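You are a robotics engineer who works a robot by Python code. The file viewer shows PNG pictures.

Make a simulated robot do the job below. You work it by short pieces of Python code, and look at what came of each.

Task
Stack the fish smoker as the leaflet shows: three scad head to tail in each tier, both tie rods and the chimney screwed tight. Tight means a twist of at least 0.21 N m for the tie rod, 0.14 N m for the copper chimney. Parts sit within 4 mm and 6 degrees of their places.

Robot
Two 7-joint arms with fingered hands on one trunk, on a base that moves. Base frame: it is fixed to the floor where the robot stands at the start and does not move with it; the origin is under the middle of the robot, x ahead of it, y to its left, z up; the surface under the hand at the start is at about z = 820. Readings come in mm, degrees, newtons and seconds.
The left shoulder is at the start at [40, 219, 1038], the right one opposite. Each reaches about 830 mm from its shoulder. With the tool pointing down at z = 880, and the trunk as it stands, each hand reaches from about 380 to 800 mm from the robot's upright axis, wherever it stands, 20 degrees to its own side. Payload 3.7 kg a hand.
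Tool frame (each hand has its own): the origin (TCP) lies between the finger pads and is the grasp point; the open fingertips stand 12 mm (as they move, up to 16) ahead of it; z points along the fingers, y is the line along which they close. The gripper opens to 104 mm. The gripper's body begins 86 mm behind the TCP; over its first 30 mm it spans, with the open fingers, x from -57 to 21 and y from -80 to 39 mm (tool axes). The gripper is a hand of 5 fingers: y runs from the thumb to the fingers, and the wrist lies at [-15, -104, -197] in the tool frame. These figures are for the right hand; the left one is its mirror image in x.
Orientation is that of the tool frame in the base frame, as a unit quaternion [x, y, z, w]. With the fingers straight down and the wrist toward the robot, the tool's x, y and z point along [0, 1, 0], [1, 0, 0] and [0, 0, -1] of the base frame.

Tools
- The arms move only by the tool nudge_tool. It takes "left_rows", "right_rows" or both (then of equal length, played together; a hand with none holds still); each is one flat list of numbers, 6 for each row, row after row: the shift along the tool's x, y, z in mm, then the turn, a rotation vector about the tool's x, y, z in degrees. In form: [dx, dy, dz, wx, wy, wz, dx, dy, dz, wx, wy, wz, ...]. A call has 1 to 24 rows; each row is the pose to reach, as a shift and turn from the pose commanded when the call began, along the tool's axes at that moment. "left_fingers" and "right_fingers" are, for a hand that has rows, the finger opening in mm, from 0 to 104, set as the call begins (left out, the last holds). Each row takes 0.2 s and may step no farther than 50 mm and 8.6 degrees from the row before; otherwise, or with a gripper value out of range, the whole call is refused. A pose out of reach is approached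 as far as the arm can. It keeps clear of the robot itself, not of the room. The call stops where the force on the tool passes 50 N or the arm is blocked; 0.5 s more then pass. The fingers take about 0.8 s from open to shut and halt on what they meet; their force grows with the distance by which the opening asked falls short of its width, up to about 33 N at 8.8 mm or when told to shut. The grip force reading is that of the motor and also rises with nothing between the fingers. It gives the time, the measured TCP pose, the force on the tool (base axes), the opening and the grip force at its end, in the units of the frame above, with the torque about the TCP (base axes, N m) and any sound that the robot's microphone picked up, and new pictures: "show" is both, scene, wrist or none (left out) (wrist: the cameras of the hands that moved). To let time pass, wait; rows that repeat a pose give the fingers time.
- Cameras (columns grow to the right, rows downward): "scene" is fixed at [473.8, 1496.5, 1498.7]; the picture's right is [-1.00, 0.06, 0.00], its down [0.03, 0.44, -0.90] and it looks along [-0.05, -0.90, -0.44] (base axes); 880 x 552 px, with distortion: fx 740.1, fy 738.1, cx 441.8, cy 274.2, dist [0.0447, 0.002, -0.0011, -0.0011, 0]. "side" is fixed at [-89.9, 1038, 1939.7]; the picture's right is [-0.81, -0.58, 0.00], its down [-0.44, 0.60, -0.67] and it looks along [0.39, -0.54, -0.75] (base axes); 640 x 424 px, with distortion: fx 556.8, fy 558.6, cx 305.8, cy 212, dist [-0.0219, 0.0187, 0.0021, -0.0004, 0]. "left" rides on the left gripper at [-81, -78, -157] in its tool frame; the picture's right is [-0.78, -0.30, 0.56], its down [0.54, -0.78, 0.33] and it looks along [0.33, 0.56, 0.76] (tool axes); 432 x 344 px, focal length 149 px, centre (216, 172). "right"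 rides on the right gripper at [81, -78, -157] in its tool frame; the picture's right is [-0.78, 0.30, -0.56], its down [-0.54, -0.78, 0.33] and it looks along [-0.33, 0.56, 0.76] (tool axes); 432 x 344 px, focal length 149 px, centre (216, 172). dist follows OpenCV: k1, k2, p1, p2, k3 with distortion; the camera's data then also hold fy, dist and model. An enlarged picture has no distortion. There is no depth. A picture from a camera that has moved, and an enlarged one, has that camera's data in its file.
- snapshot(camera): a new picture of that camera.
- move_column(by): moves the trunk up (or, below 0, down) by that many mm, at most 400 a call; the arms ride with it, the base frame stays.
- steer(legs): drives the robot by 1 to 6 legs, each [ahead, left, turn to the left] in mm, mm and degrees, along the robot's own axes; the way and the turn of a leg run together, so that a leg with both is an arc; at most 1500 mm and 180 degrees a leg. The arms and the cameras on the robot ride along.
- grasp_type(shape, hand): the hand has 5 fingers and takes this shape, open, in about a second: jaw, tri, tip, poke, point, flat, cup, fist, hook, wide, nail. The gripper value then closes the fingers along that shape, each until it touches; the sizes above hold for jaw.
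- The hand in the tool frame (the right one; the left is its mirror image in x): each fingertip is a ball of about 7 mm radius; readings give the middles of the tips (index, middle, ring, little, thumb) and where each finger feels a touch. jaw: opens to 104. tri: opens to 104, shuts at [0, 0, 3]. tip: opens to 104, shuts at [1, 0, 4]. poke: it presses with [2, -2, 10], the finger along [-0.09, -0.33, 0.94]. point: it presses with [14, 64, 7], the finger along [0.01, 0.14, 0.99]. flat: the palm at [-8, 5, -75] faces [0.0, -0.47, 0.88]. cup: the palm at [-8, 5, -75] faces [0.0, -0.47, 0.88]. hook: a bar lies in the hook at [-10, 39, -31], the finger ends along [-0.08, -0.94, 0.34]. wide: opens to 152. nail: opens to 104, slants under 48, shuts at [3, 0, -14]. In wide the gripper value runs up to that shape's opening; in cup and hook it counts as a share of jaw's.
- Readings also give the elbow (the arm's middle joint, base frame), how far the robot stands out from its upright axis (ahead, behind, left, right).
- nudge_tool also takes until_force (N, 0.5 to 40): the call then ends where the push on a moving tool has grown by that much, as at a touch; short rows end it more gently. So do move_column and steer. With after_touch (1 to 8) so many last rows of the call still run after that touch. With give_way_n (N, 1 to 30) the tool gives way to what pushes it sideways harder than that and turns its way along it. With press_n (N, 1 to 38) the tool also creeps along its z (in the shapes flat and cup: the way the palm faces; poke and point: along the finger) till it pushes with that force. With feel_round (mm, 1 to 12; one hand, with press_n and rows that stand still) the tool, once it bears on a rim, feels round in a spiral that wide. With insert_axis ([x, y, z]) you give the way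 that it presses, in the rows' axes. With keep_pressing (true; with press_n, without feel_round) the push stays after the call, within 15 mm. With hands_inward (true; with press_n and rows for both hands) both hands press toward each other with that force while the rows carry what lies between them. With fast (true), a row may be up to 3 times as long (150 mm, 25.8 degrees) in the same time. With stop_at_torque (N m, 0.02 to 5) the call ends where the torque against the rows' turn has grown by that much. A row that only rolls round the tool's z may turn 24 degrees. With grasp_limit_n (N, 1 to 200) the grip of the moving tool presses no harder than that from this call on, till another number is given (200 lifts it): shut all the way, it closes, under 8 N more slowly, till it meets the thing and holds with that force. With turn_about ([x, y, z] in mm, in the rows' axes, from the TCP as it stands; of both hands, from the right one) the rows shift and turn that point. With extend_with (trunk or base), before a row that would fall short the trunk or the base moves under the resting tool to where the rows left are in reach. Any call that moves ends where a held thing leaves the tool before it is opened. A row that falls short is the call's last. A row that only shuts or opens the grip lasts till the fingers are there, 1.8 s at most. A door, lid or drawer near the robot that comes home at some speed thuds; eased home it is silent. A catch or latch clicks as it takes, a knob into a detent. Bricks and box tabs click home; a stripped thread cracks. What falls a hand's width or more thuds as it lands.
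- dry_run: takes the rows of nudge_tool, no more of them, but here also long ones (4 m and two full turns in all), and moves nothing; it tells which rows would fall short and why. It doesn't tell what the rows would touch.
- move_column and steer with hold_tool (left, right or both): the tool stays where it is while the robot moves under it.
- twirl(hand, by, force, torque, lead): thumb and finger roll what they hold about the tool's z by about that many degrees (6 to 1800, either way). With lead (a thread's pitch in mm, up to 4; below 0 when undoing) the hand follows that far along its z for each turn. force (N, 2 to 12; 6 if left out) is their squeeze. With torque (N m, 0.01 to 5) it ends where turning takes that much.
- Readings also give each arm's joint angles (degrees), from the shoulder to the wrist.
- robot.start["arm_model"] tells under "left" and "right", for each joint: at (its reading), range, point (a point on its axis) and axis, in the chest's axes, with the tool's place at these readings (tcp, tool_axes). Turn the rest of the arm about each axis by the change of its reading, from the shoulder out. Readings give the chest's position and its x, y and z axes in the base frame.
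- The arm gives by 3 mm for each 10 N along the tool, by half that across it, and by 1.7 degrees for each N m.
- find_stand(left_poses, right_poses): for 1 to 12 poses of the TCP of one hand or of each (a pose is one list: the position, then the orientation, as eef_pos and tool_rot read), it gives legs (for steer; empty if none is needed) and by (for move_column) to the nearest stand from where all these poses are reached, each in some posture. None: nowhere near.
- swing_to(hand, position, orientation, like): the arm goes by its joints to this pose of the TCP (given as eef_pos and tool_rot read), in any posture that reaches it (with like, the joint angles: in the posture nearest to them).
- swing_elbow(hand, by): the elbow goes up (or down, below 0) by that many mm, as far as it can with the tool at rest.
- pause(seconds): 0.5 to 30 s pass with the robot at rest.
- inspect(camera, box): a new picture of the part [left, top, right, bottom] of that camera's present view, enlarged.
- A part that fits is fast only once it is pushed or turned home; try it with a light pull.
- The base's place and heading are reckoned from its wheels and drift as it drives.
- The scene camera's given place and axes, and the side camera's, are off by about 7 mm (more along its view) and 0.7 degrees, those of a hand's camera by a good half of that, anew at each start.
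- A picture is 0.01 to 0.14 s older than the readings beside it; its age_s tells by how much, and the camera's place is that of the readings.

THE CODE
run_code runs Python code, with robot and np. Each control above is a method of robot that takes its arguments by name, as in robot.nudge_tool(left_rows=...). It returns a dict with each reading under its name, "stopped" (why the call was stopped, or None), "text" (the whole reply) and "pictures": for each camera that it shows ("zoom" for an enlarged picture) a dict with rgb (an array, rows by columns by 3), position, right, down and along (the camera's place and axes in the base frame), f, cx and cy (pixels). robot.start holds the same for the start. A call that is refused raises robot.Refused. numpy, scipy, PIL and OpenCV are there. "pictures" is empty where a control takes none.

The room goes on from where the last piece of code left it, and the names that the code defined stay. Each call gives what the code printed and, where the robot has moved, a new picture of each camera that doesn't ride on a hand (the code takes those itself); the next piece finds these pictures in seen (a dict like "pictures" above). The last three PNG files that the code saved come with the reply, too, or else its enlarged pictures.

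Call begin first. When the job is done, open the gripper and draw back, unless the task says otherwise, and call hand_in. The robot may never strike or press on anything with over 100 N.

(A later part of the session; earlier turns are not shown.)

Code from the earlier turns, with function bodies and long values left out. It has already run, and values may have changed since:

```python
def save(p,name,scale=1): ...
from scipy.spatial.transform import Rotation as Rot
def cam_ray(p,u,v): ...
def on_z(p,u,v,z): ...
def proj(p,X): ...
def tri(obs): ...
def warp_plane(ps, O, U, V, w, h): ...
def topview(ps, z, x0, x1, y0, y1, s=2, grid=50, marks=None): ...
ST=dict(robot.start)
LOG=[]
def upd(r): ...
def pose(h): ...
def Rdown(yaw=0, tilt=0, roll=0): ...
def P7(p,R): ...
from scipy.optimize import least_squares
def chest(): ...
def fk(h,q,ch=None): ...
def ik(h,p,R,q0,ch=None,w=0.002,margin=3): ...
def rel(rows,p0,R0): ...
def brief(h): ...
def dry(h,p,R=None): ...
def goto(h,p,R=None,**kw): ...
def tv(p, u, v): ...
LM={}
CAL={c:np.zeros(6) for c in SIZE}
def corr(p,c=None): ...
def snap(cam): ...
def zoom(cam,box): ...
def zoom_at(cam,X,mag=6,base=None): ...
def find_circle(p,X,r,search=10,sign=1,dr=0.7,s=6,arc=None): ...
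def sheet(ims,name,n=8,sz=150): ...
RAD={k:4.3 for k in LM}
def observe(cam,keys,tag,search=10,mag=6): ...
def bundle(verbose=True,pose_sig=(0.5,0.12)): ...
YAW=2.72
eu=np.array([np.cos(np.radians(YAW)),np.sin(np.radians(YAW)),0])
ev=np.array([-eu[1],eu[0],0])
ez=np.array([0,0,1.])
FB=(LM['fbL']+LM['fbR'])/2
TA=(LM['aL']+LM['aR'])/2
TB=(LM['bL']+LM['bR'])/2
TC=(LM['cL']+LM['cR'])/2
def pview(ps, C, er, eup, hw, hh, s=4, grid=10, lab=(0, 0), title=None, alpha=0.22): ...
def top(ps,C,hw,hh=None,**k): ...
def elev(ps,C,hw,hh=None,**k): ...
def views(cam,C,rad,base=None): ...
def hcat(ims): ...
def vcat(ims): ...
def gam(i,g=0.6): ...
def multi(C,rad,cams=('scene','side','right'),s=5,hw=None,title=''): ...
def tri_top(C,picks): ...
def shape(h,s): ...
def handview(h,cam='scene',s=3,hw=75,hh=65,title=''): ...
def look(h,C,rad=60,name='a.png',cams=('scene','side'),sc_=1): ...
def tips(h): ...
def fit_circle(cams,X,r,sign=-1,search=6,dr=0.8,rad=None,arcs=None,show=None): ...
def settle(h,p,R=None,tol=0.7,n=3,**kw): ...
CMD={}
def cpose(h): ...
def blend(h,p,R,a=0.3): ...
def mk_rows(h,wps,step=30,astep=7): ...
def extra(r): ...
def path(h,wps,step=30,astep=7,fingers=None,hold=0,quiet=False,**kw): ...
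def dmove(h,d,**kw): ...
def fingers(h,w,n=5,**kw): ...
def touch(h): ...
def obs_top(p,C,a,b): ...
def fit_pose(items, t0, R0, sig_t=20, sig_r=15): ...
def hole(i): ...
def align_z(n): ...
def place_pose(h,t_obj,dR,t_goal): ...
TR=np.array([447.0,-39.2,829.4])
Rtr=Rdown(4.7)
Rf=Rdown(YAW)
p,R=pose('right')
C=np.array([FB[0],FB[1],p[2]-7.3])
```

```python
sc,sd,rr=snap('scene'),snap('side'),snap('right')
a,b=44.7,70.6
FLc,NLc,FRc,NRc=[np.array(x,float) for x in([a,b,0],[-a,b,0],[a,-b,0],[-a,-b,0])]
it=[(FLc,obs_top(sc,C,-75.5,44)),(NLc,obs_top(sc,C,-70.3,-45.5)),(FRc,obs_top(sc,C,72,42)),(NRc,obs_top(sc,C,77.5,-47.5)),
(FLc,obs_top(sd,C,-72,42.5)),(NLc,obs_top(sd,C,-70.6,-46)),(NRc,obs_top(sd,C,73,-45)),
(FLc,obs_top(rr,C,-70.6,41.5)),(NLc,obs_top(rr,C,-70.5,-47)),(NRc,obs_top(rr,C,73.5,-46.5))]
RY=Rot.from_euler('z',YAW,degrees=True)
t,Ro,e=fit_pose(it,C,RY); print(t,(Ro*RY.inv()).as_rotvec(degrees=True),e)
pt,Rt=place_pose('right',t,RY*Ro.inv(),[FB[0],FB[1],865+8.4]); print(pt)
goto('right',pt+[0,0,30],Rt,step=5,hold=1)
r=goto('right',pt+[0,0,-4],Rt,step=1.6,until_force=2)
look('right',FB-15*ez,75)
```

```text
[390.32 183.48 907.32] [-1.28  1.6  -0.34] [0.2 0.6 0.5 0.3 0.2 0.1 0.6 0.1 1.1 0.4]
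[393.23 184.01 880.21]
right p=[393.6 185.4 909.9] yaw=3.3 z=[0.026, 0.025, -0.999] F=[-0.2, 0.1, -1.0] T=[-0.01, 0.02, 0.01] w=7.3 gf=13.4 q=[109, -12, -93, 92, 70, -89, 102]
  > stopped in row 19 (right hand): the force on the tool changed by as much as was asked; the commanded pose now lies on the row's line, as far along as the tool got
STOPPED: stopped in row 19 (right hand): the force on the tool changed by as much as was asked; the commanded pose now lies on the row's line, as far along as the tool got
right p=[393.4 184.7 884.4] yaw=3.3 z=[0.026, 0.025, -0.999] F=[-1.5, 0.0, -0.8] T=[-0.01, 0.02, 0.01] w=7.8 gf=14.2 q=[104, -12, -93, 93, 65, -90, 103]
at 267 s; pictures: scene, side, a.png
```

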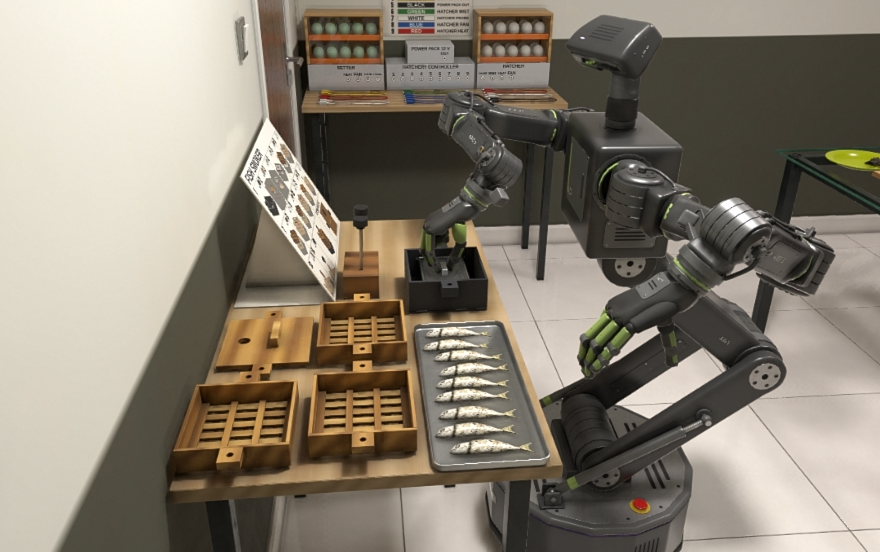

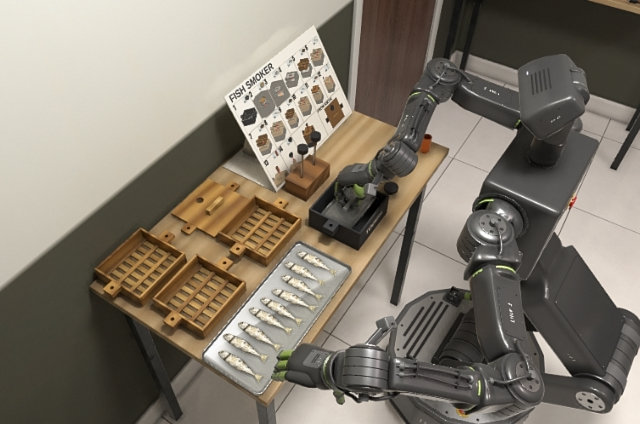

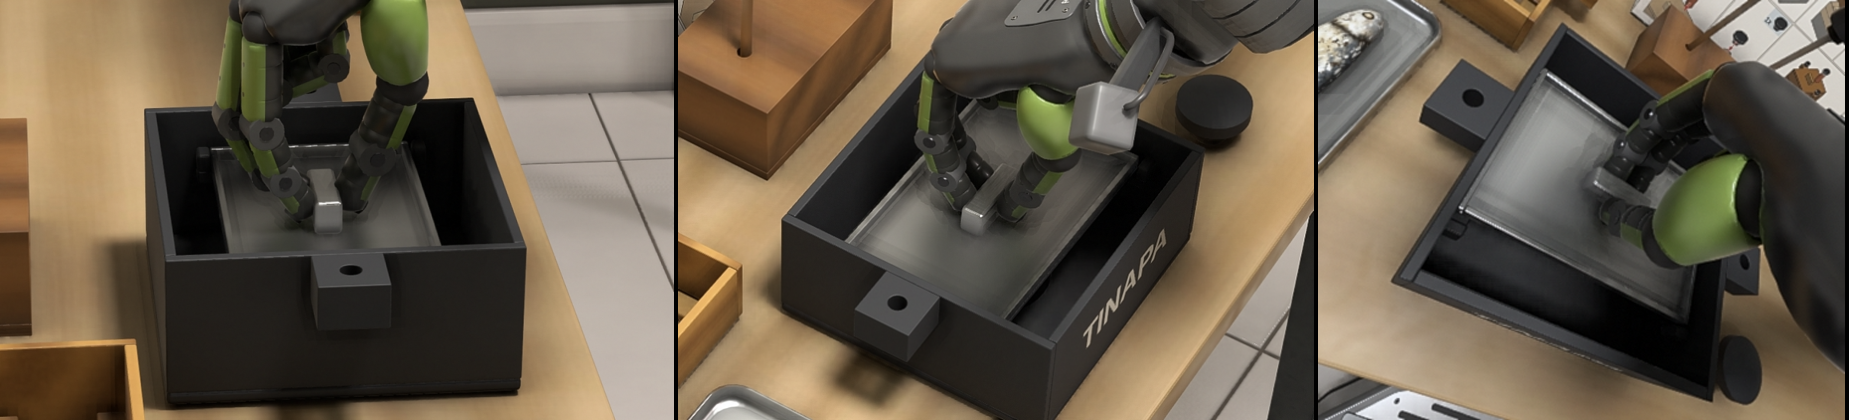

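```python
C=np.array([FB[0],FB[1],877.])
save(vcat([gam(top(views(c,C,80),C,80,55,s=5,title=c)) for c in('side','right')]),'b.png')
v=views('scene',FB-71*ev-15*ez,60)
save(gam(elev(v,FB-70*ev-15*ez,65,22,s=9)),'c.png')
r=upd(robot.pause(seconds=1)); print([l for l in r['text'].split('\n') if 'right' in l and 'force' in l])
```

```text
['right_wrist_force: [-1.0, -1.1, -0.3]', 'right_mean force: [-1.41, -1.11, -0.38]', 'right_finger_force: 14.2']
at 275 s; pictures: scene, side, b.png, c.png
```

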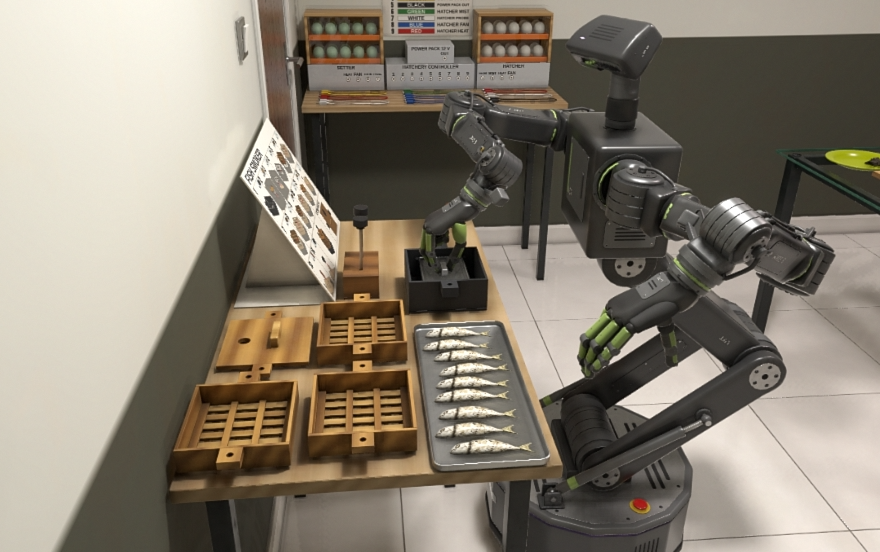

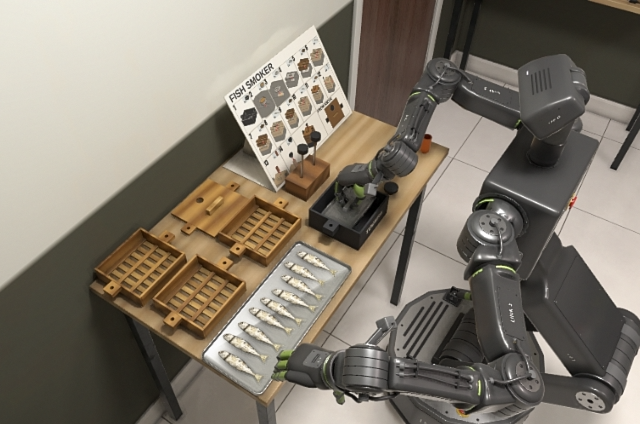

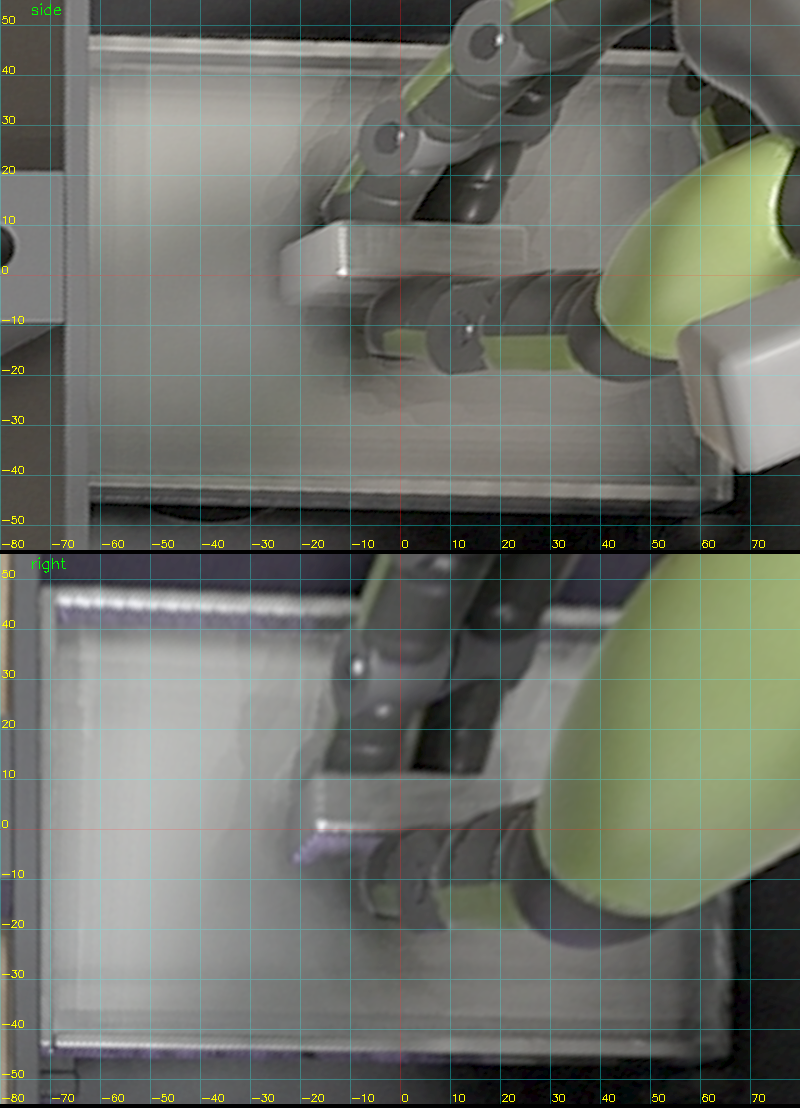

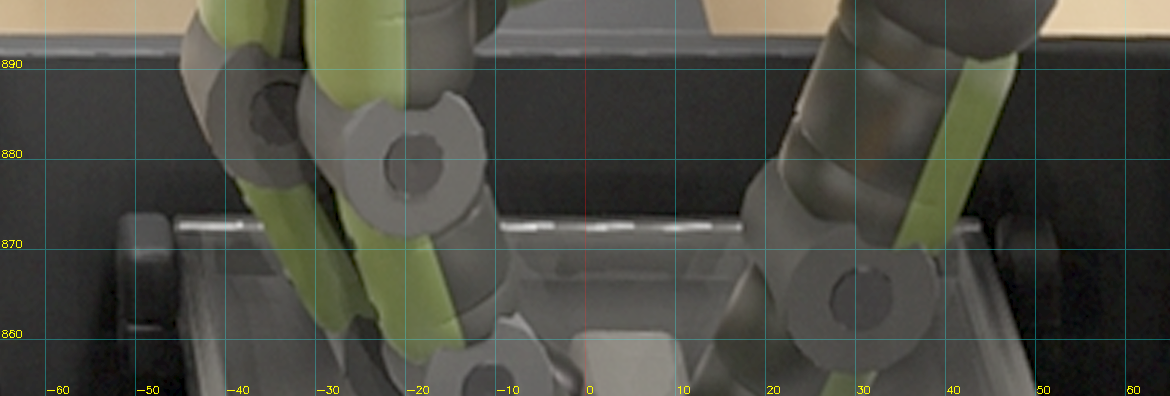

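```python
dmove('right',[-1.8,-1.0,0],hold=1)
r=dmove('right',[0,0,-8],step=1.0,until_force=3)
r=upd(robot.pause(seconds=0.6)); print([l for l in r['text'].split('\n') if 'right' in l and 'force' in l]); extra(r)
C=np.array([FB[0],FB[1],873.4])
save(vcat([gam(top(views(c,C,80),C,80,55,s=5,title=c)) for c in('side','right')]),'b.png')
```

```text
right p=[392.5 182.1 884.4] yaw=3.5 z=[0.026, 0.022, -0.999] F=[-0.7, -0.5, -1.8] T=[-0.01, 0.02, 0.0] w=7.7 gf=13.9 q=[104, -12, -93, 94, 65, -91, 104]
  > stopped in row 6 (right hand): the force on the tool changed by as much as was asked; the commanded pose now lies on the row's line, as far along as the tool got
STOPPED: stopped in row 6 (right hand): the force on the tool changed by as much as was asked; the commanded pose now lies on the row's line, as far along as the tool got
right p=[391.7 182.6 880.4] yaw=3.5 z=[0.026, 0.022, -0.999] F=[1.5, -0.9, 0.1] T=[0.0, -0.01, 0.02] w=6.9 gf=14.0 q=[103, -12, -93, 94, 65, -91, 104]
['right_wrist_force: [1.1, -0.1, 0.2]', 'right_mean force: [0.86, 0.16, -0.01]', 'right_finger_force: 14.1']
at 283 s; pictures: scene, side, b.png
```

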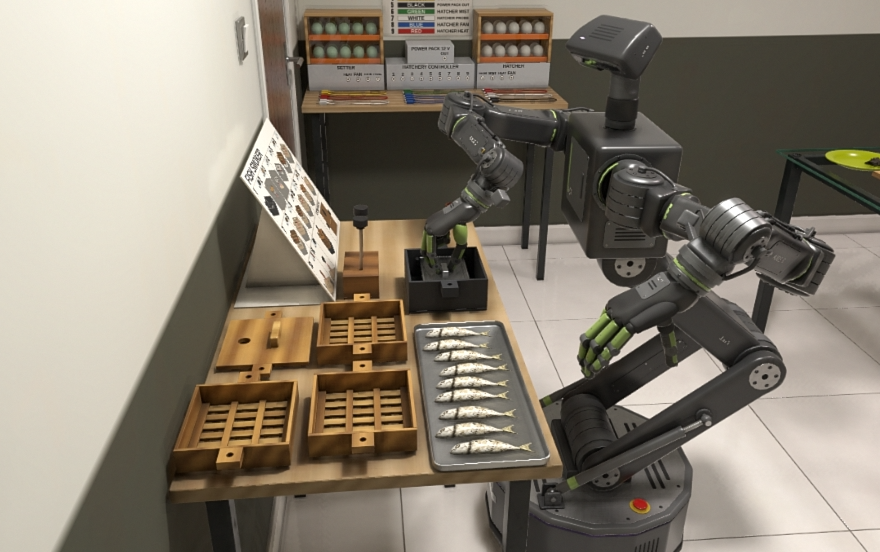

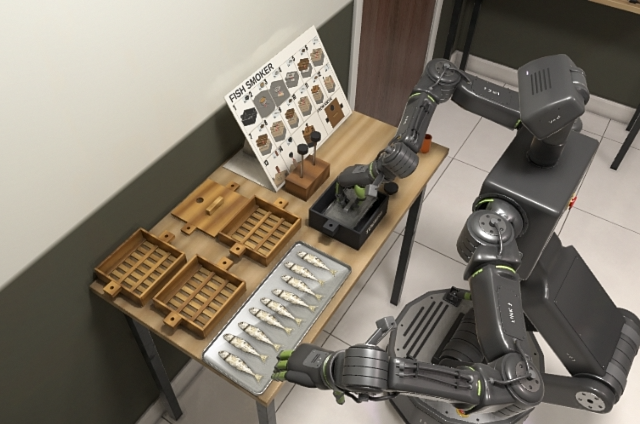

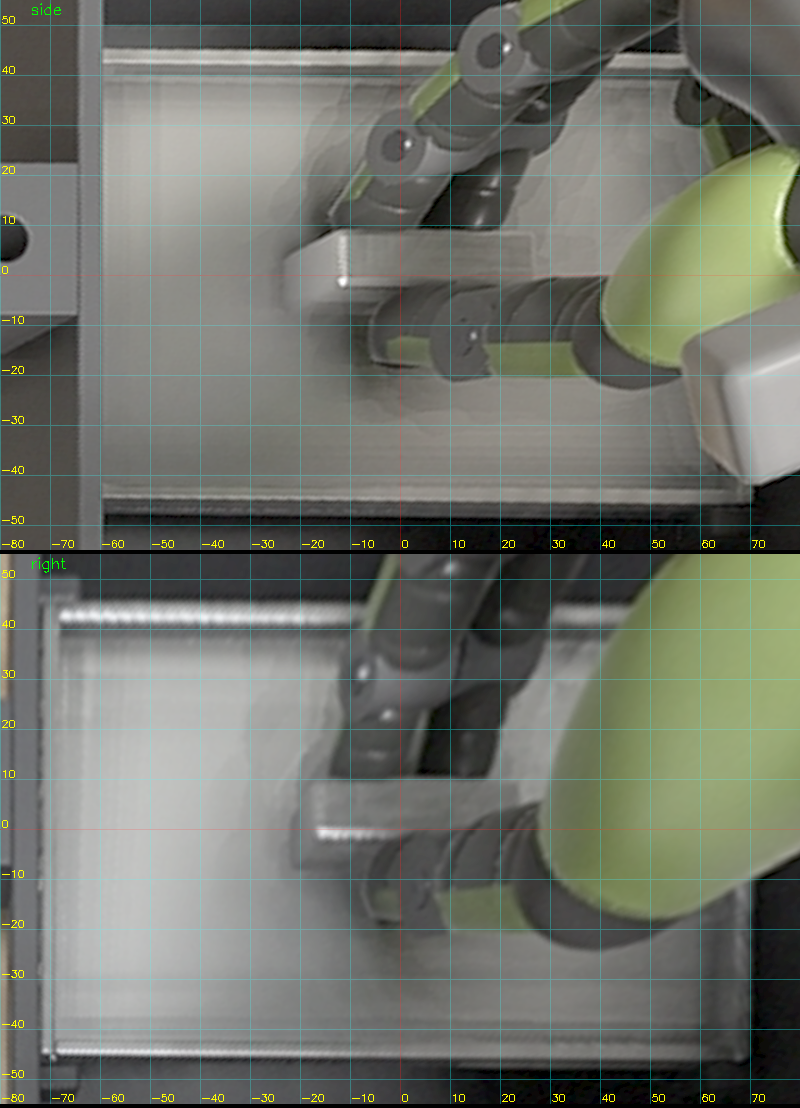

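```python
fingers('right',26)
dmove('right',[0,0,60],step=12)
path('right',[([400,40,980],Rdown(25))],hold=1)
look('right',FB-15*ez,75)
C=np.array([365,510,830.])
vs=[snap('scene')]+[views('scene',[365,y,830],65)[1] for y in (370,460,550,650)]
FV=vs
save(top(vs,C,200,90,s=3.4),'b.png')
vs2=[snap('side')]+[views('side',[365,y,830],65)[1] for y in (370,460,550,650)]
save(top(vs2,C,200,90,s=3.4),'c.png')
```

```text
right p=[391.  183.5 940.9] yaw=3.2 z=[0.026, 0.025, -0.999] F=[0.0, 0.0, -0.2] T=[0.04, -0.02, 0.04] w=26.3 gf=0.1 q=[110, -11, -87, 91, 71, -93, 99]
right p=[400.3  41.4 980.2] yaw=25.2 z=[0.0, 0.0, -1.0] F=[0.6, 0.0, 0.2] T=[-0.01, -0.03, 0.03] w=26.3 gf=0.1 q=[109, 20, -81, 114, 78, -84, 71]
at 302 s; pictures: scene, side, a.png, b.png, c.png
```

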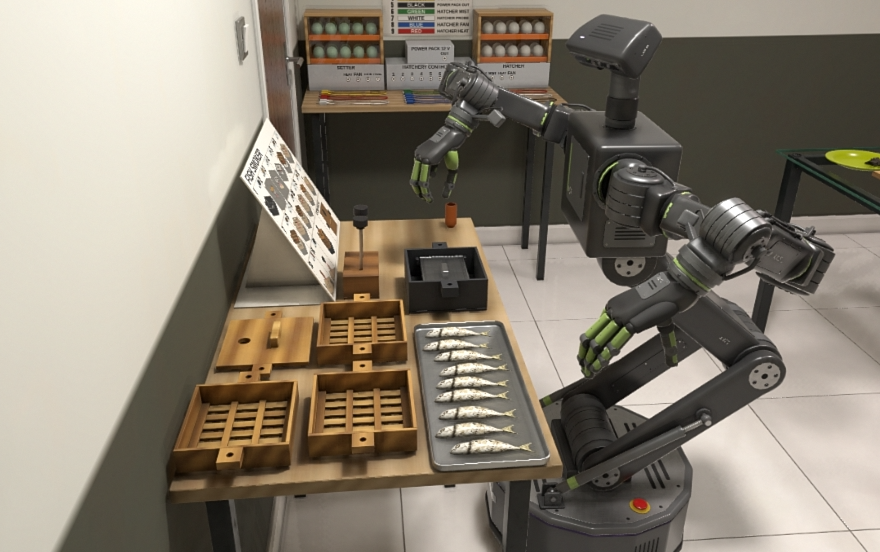

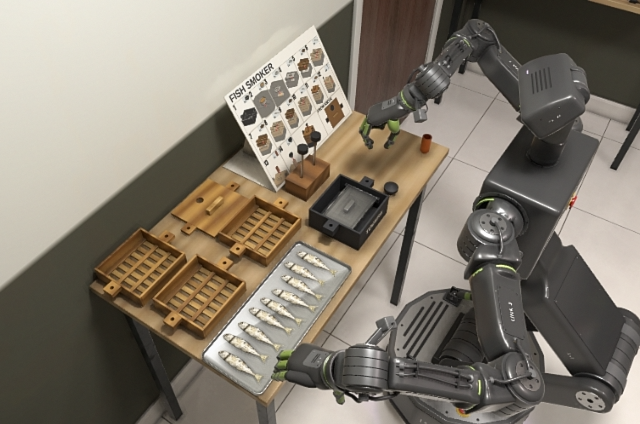

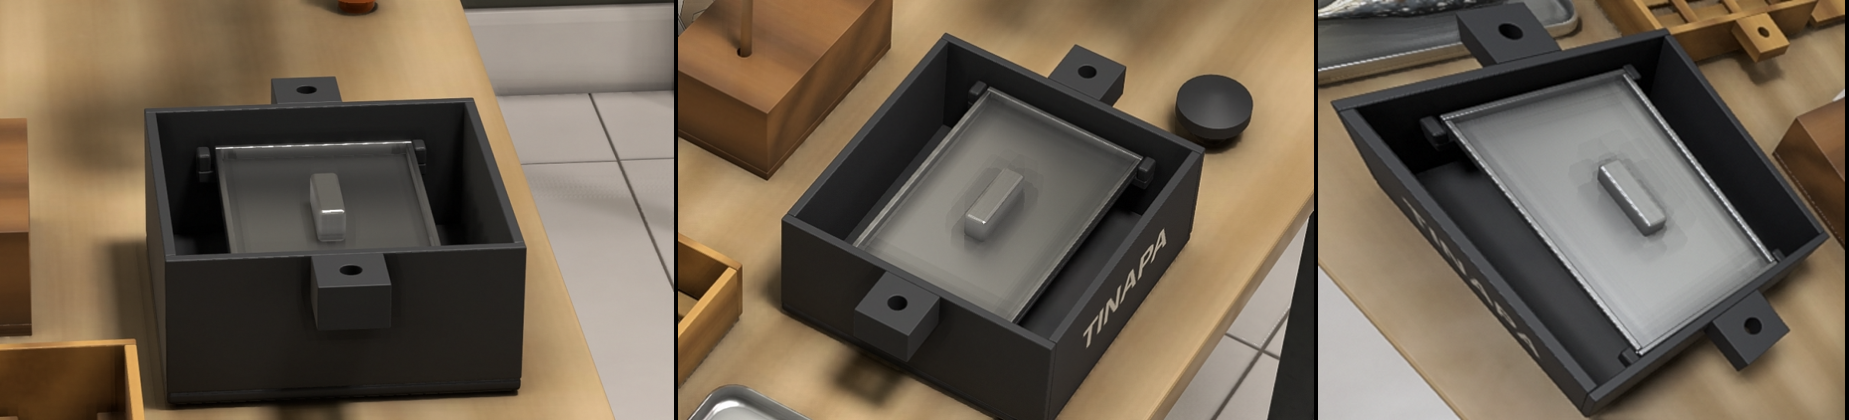

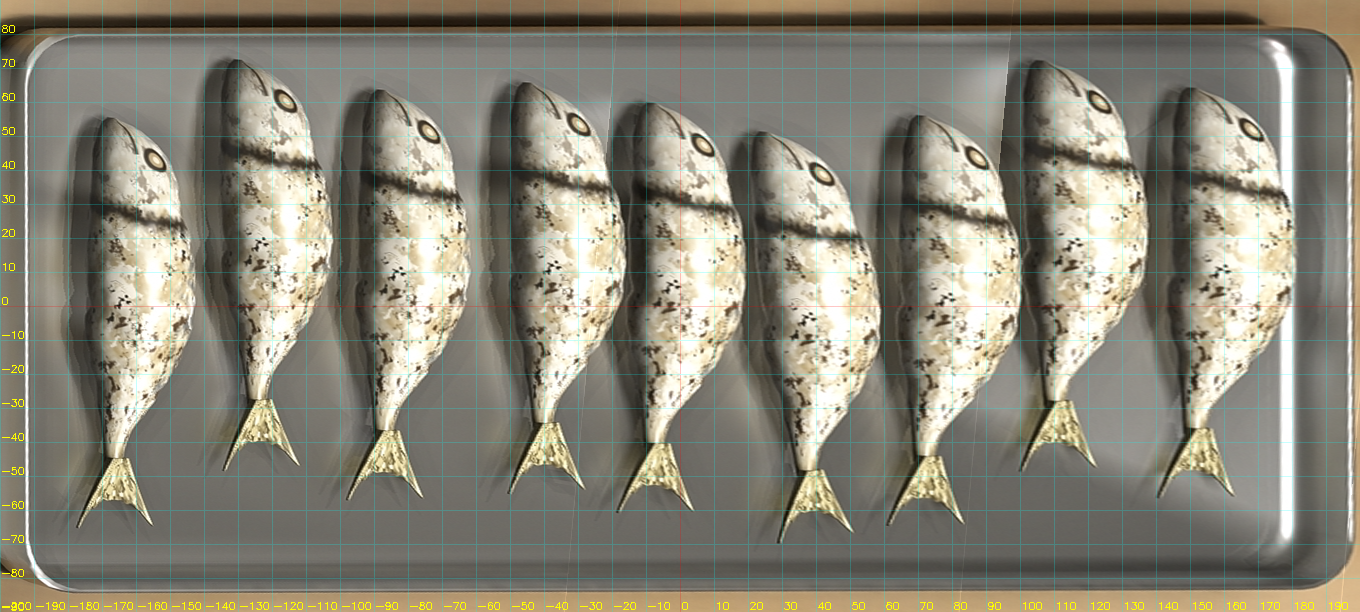

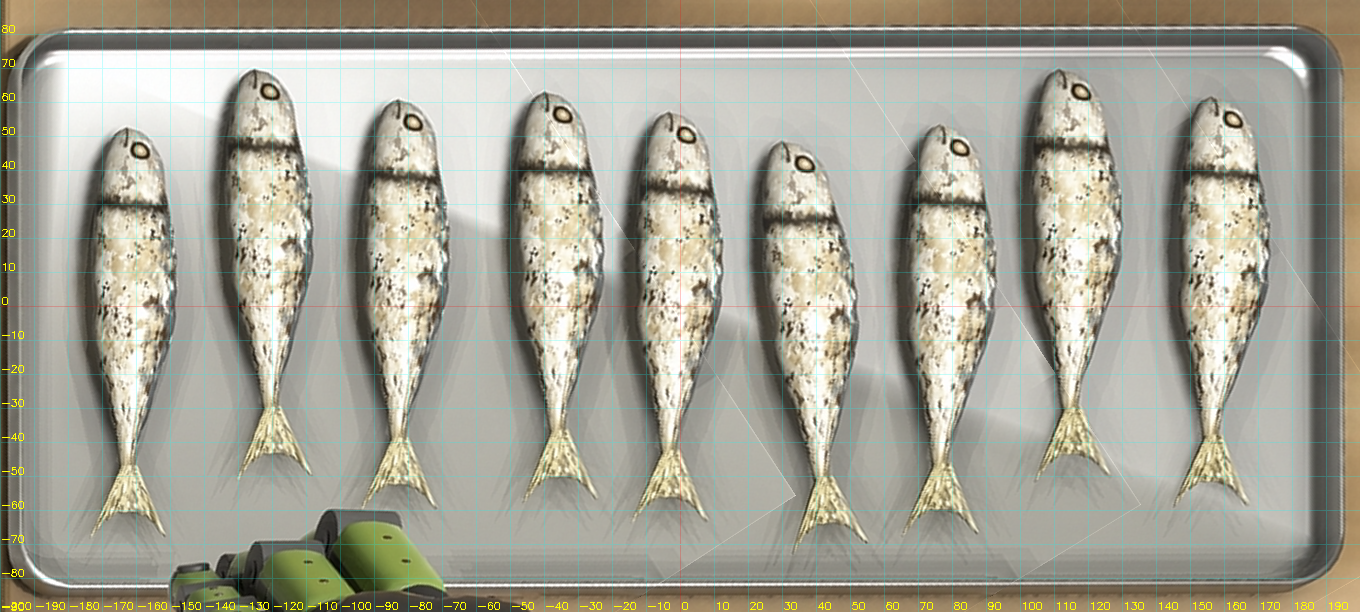

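```python
def near(T): return T-72.2*eu
poses={'A':([*near(TA)[:2],850],Rdown(YAW,-10)),'B':([*near(TB)[:2],850],Rdown(YAW,-10)),'C':([*near(TC)[:2],850],Rdown(YAW,-10)),
'pl1':([*near(FB)[:2],915],Rdown(YAW,-10)),'pl3':([*near(FB)[:2],1000],Rdown(YAW,-10)),
'lid':([700,367,848],Rdown(YAW)),'lidpl':([380,183,1030],Rdown(YAW)),
'f1':([385,355,836],Rdown(YAW-90)),'f6':([375,560,836],Rdown(YAW-90)),'f9':([362,675,836],Rdown(YAW+90)),'f7':([375,595,836],Rdown(YAW+90)),
'n1':([350,182,910],Rdown(YAW,15)),'n3':([350,182,985],Rdown(YAW,15)),'r1':([434,186,910],Rdown(YAW,-20)),'r3':([434,186,985],Rdown(YAW,-20))}
print(Rdown(0,-10).as_matrix()[:,2])
for k,(p,R) in poses.items(): print(k,robot.find_stand(left_poses=[P7(p,R)])['text'].replace('\n',' '))
print(robot.find_stand(left_poses=[P7(*poses[k]) for k in ['C','pl1','pl3','lid','lidpl','f1','f6','f9','n1','n3','r1','r3']])['text'])
print(robot.find_stand(left_poses=[P7(*poses[k]) for k in ['B','pl1','pl3','f1','f6','f9','f7','n1','n3','r1','r3']])['text'])
```

```text
[ 0.17  0.   -0.98]
A legs: [] by: 0.0
B legs: [] by: 0.0
C legs: [[75.0, 150.0, 0.0]] by: 0.0
pl1 legs: [[-75.0, 0.0, 0.0]] by: 0.0
pl3 legs: [] by: -100.0
lid legs: [[75.0, 75.0, 0.0]] by: 0.0
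lidpl legs: [] by: 0.0
f1 legs: [] by: 0.0
f6 legs: [[75.0, 75.0, 0.0]] by: 0.0
f9 legs: [] by: 0.0
f7 legs: [] by: 0.0
n1 legs: [] by: 0.0
n3 legs: [] by: 0.0
r1 legs: [] by: 0.0
r3 legs: [] by: 0.0
legs: [[0.0, 150.0, 0.0], [0.0, 0.0, -15.0]]
by: -100.0
legs: [[0.0, 75.0, 0.0]]
by: -100.0
at 308 s; pictures: scene, side
```

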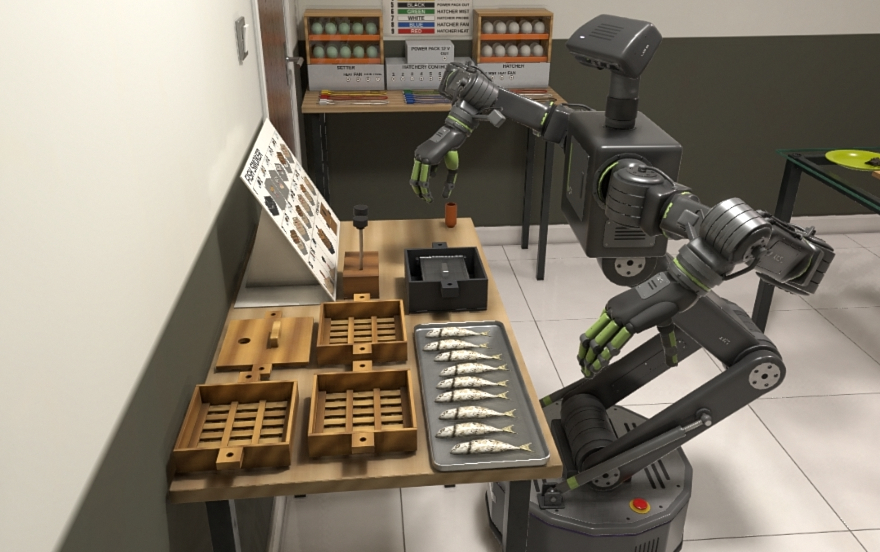

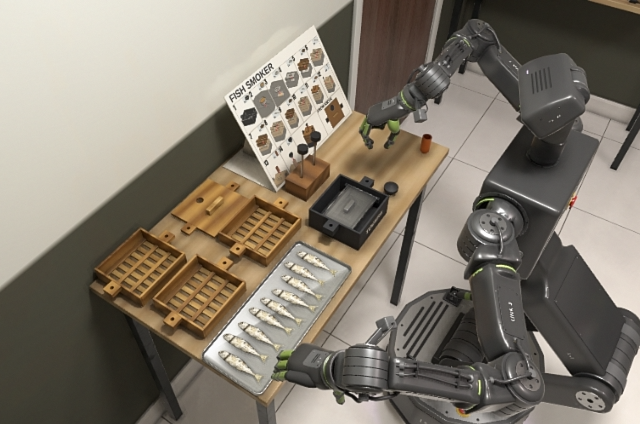

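```python
ODO=np.zeros(4)  # dx,dy,dz,dtheta : world = Rz*reading + d
def odoR(): return Rot.from_euler('z',ODO[3],degrees=True)
def pose(h):
    return odoR().apply(np.array(ST[h+'_eef_pos'],float))+ODO[:3], odoR()*Rot.from_quat(ST[h+'_tool_rot'])
def P7(p,R): 
    return [float(x) for x in odoR().inv().apply(np.array(p,float)-ODO[:3])]+[float(x) for x in (odoR().inv()*R).as_quat()]
def chest():
    return odoR().apply(np.array(ST['chest position'],float))+ODO[:3], odoR().as_matrix()@np.array(ST['chest axes'],float).T
def corr(p,c=None,odo=None):
    c=CAL[p['cam']] if c is None else c
    raw=p.get('raw',p)
    M=np.array([raw['right'],raw['down'],raw['along']]).T
    u,s,vt=np.linalg.svd(M);M=u@vt; pos=np.array(raw['position'],float)
    if p['cam'] in('left','right'):
        od=ODO if odo is None else odo
        Q=Rot.from_euler('z',od[3],degrees=True).as_matrix(); M=Q@M; pos=Q@pos+od[:3]
    q=dict(raw); q['raw']=raw; q['cam']=p['cam']
    q['position']=pos+M@c[:3]
    M2=M@Rot.from_rotvec(c[3:],degrees=True).as_matrix()
    q['right'],q['down'],q['along']=M2.T
    return q
def drive(legs,**kw):
    r=upd(robot.steer(legs=legs,**kw)); LOG.append(r['text']); extra(r); CMD.clear()
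    print(r['stopped'],ST['robot x, y, heading'],ST['chest position'])
def column(by,**kw):
    r=upd(robot.move_column(by=by,**kw)); LOG.append(r['text']); extra(r); CMD.clear()
    print(r['stopped'],ST['chest position'])
print(dry('right',[300,-380,1020],Rdown(0)).split('\n')[0])
goto('right',[300,-380,1020],Rdown(0))
path('left',[([200,650,1060],Rdown(0)),([400,420,1040],Rdown(-30))])
drive([[-60,120,0]])
print({k:v for k,v in snap('scene')['raw'].items() if k!='rgb'})
print(brief('left'))
```

```text
every row is in reach
right p=[ 298.  -380.6 1022.3] yaw=0.2 z=[0.003, -0.003, -1.0] F=[-0.2, -0.9, -0.3] T=[-0.02, -0.01, -0.02] w=26.3 gf=0.1 q=[111, 98, -64, 129, 98, -97, 33]
left p=[ 400.   419.2 1038.6] yaw=-29.6 z=[0.001, 0.003, -1.0] F=[1.6, 0.0, -0.1] T=[-0.02, 0.03, -0.02] w=96.5 gf=0.0 q=[81, 81, -40, 98, 102, -95, -9]
None [-59.7, 117.1, 0.1] [-60.5, 118.9, 1035.0]
{'position': array([ 473.8, 1496.5, 1498.7]), 'right': array([-1.  ,  0.06,  0.  ]), 'down': array([ 0.03,  0.44, -0.9 ]), 'along': array([-0.05, -0.9 , -0.44]), 'f': 740.1, 'cx': 441.8, 'cy': 274.2, 'fy': 738.1, 'dist': array([ 0.04,  0.  , -0.  , -0.  ,  0.  ]), 'model': 'radial', 'age_s': 0.079, 'cam': 'scene'}
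left p=[ 340.1  537.1 1037. ] yaw=-30.2 z=[-0.001, -0.003, -1.0] F=[0.4, -0.1, 0.0] T=[0.0, -0.01, -0.02] w=96.5 gf=0.1 q=[81, 81, -40, 97, 102, -95, -10]
at 320 s; pictures: scene, side
```

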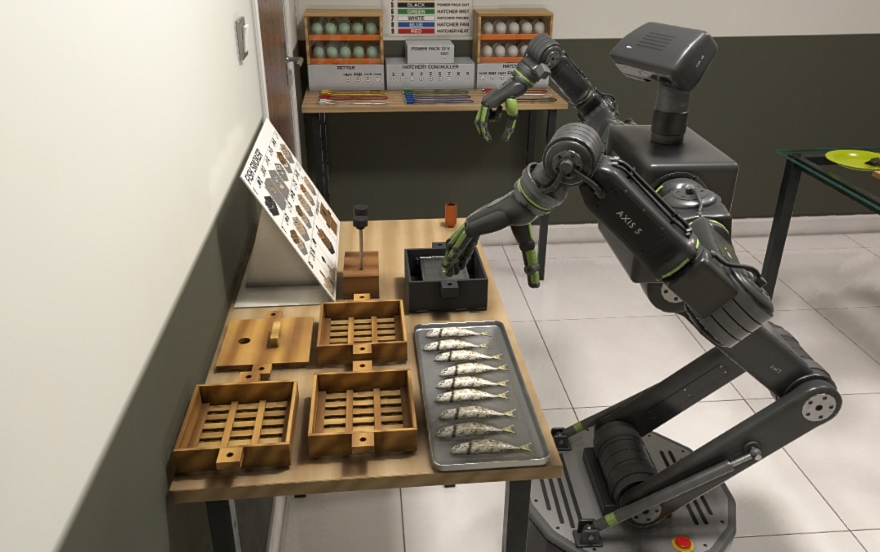

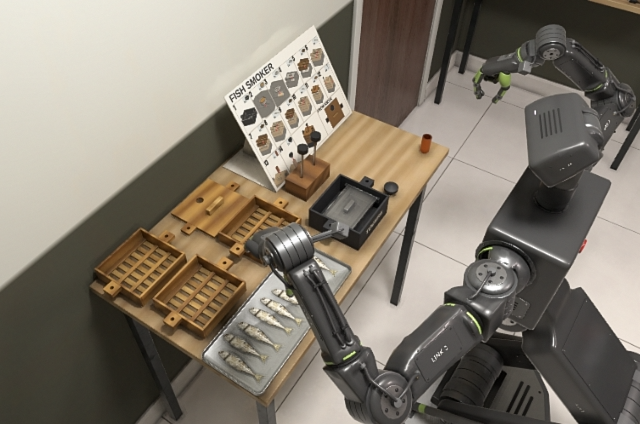

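```python
def lm_obs(h,keys,search=8):
    b=snap(h); out=[]; ims=[]
    for k in keys:
        z=zoom_at(h,LM[k],6,b)
        if z is None: continue
        Y,rr_,s_,vis=find_circle(z,LM[k],RAD[k],search)
        ims.append((vis,f'{k} {s_:.2f}'))
        if s_>0.7: out.append((LM[k].copy(),z,proj(z,Y),k))
    return out,ims
def solve_odo(obs):
    global ODO
    def f(x):
        res=[]
        for X,z,uv,k in obs:
            p=corr(z,odo=x); d=(X-p['position'])@p['along']; res+=list((proj(p,X)-uv)*d/p['f'])
        return np.r_[res,x[2]/0.5]
    s=least_squares(f,ODO.copy(),loss='soft_l1'); ODO[:]=s.x; CMD.clear()
    print('ODO',ODO,'rms',np.sqrt((s.fun**2).mean()),[o[3] for o in obs])
print(ST['left_elbow'])
KL=['fbL','fbR','aL','aR','bL','bR','cL','cR','lL','lR','lC']
o1,i1=lm_obs('left',KL)
goto('left',[420,400,980],Rdown(YAW),hold=2)
o2,i2=lm_obs('left',KL)
solve_odo(o1);solve_odo(o2);solve_odo(o1+o2)
print(ST['left_elbow'])
for k in ['A','pl1','pl3','B']: print(k,dry('left',*poses[k]).split('\n')[0])
```

```text
[46.4, 647.6, 1040.6]
left p=[419.8 400.5 981.6] yaw=2.8 z=[-0.001, 0.001, -1.0] F=[0.8, 0.0, -0.1] T=[0.04, 0.01, -0.01] w=96.5 gf=0.1 q=[82, 59, -50, 113, 69, -98, 46]
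ODO [-0.95  1.42 -0.14  0.05] rms 0.15096509810725317 ['fbL', 'fbR', 'aL', 'aR', 'lL', 'lR', 'lC']
ODO [-0.3   2.85  0.27 -0.02] rms 0.22962095439649727 ['fbL', 'aL', 'aR', 'bR', 'cR', 'lL', 'lR', 'lC']
ODO [-1.08  2.72  0.32 -0.04] rms 0.4922448764164182 ['fbL', 'fbR', 'aL', 'aR', 'lL', 'lR', 'lC', 'fbL', 'aL', 'aR', 'bR', 'cR', 'lL', 'lR', 'lC']
[156.4, 601.8, 1024.9]
A every row is in reach
pl1 every row is in reach
pl3 every row is in reach
B every row is in reach
at 336 s; pictures: scene, side, 724_zoom.png, 725_zoom.png, 726_zoom.png
```

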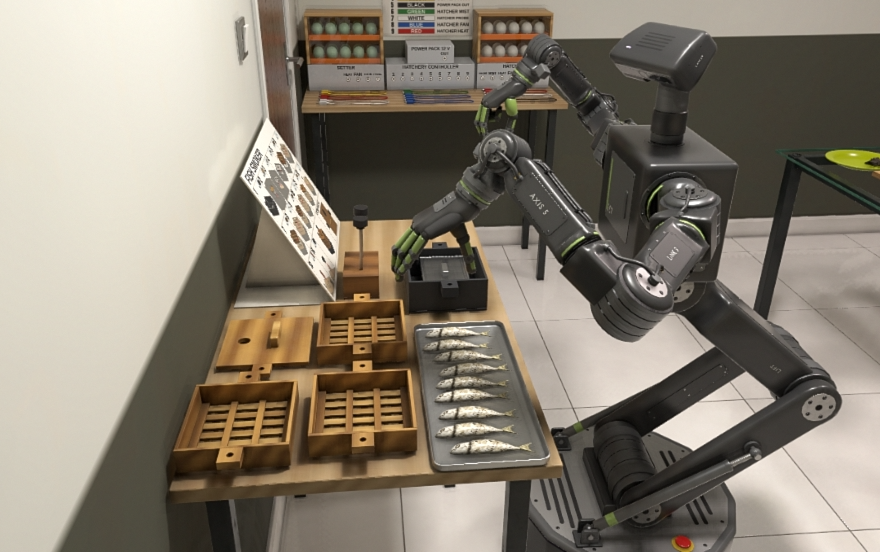

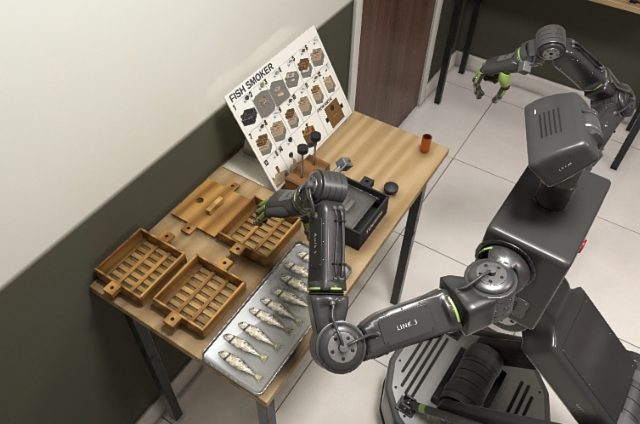

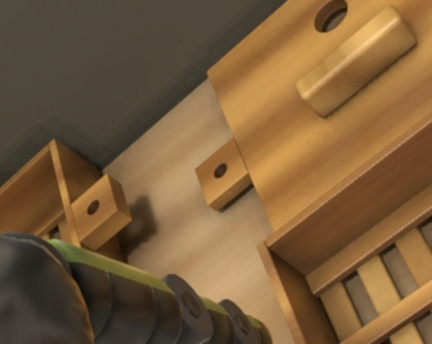

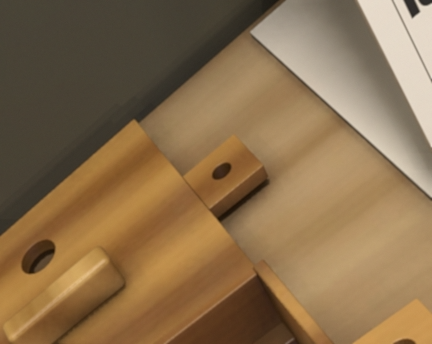

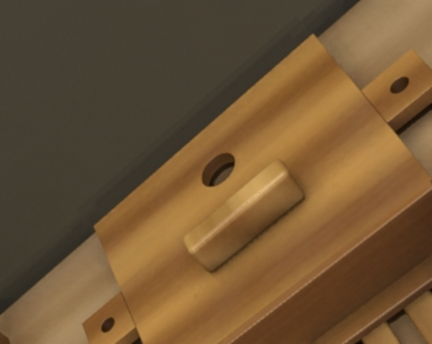

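```python
ODO[2]=0
def shape(h,s):
    r=upd(robot.grasp_type(shape=s,hand=h)); LOG.append(r['text']); extra(r); return r
r=upd(robot.swing_elbow(hand='left',by=90)); extra(r); print(ST['left_elbow'],brief('left')); CMD.clear()
shape('left','tri'); fingers('left',22)
def tcp_for(G,R,d=3.5): return np.array(G,float)-R.apply([0,0,d])
Rg=Rdown(YAW,-10)
G=near(TA); G[2]=849
goto('left',tcp_for(G+35*ez,Rg),Rg,step=20,hold=2); print(ST['left_elbow'])
def check_lm(keys,cam='scene'):
    for k in keys:
        o=fit_circle([cam],LM[k],RAD[k],sign=1); print(k,round(o[0][3],2),o[0][4]-LM[k])
check_lm(['aL','aR'])
look('left',G+15*ez,60)
```

```text
[117.0, 617.2, 1111.7] left p=[418.99 402.44 981.6 ] yaw=2.7 z=[-0.001, 0.001, -1.0] F=[-1.3, -0.3, -0.5] T=[0.0, 0.01, 0.0] w=96.5 gf=0.0 q=[121, 64, -100, 113, 81, -78, 52]
left p=[474.06 355.91 888.7 ] yaw=2.8 z=[0.173, 0.003, -0.985] F=[-0.4, 0.5, 0.0] T=[0.0, -0.01, 0.0] w=20.2 gf=0.1 q=[108, 58, -106, 116, 54, -64, 72]
[157.6, 595.8, 1087.2]
aL 0.93 [0.02 0.19 0.  ]
aR 0.91 [-0.03  0.03  0.  ]
at 346 s; pictures: scene, side, a.png
```

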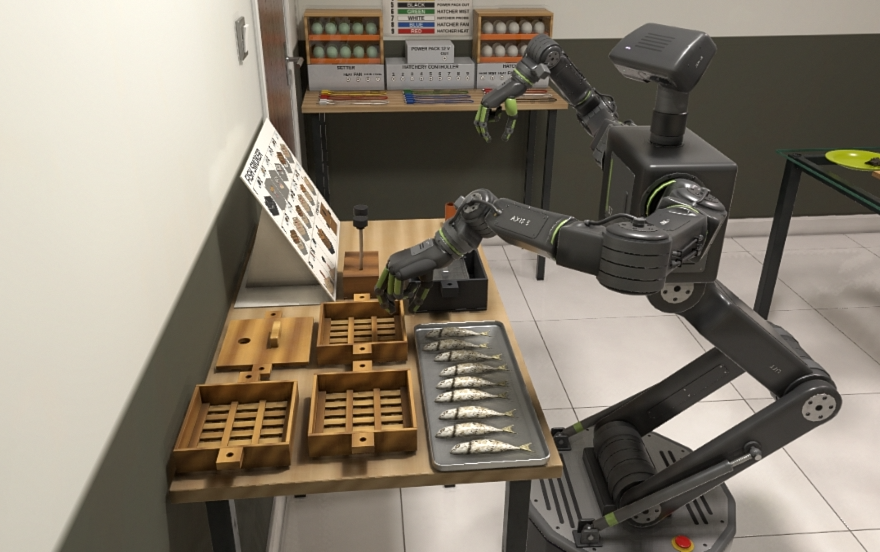

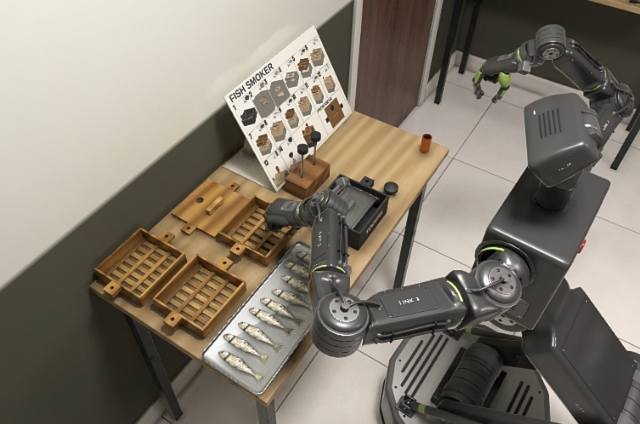

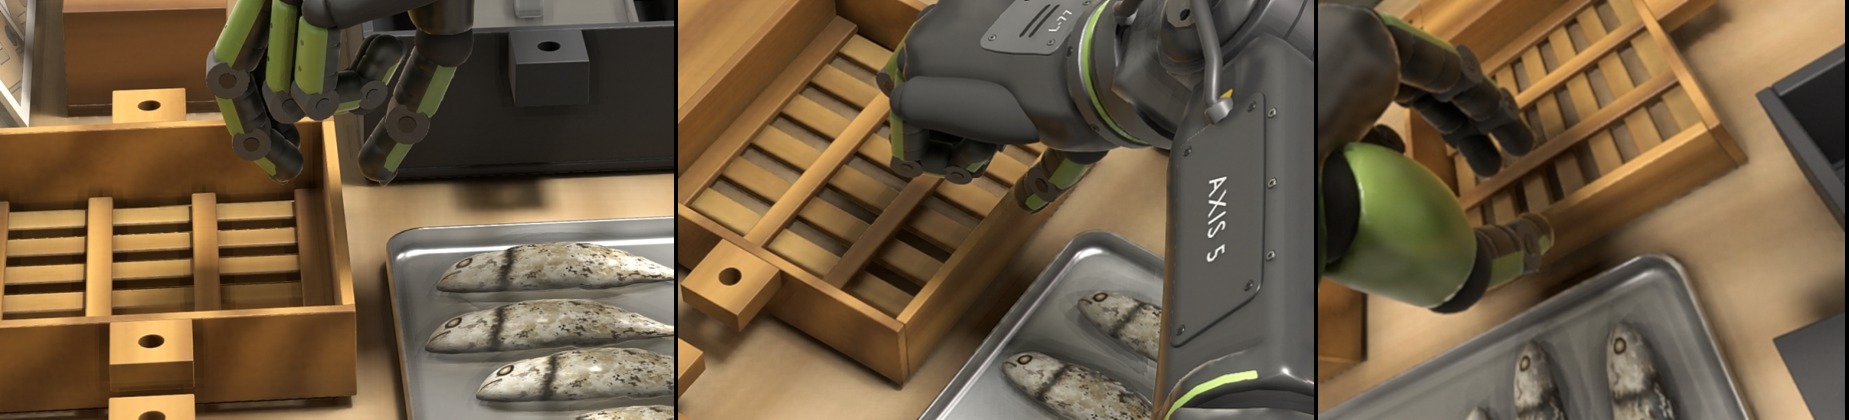

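```python
goto('left',tcp_for(G,Rg),Rg,step=6,until_force=3,hold=1)
r=fingers('left',0,n=8,grasp_limit_n=30); print(brief('left'),ST['left_fingertips'],touch('left'))
pg,Rgm=pose('left')
dmove('left',[0,0,22],step=3,hold=3);print(touch('left'),ST['left_mean force'])
look('left',TA,100)
```

```text
left p=[475.06 356.6  851.7 ] yaw=2.6 z=[0.173, 0.014, -0.985] F=[-0.2, 0.1, -0.3] T=[-0.01, 0.02, -0.02] w=20.2 gf=0.1 q=[103, 58, -107, 116, 48, -62, 75]
left p=[475.16 356.8  851.6 ] yaw=2.7 z=[0.17, 0.014, -0.985] F=[-0.1, -0.5, 0.4] T=[0.04, 0.04, 0.07] w=0.0 gf=30.1 q=[103, 58, -107, 116, 48, -63, 75] [[-9.2, 8.4, 3.8], [7.7, 7.5, 3.5], [25.1, -5.2, -64.2], [37.1, -6.4, -69.9], [0.1, -6.3, 2.9]] ['left_touch: [[-8.7, 3.8, 2.9], [8.5, 4.1, 2.7], -, -, [0.0, -0.8, 2.5]]']
left p=[473.86 356.81 875.5 ] yaw=2.6 z=[0.169, 0.012, -0.986] F=[-0.1, -0.2, -1.2] T=[0.0, 0.14, 0.01] w=0.0 gf=30.2 q=[107, 58, -107, 116, 52, -64, 73]
['left_touch: [[-9.1, 4.3, 3.3], [7.9, 3.4, 3.1], -, -, [-1.5, -1.3, 4.4]]'] [-0.02, -0.01, -1.51]
at 352 s; pictures: scene, side, a.png
```

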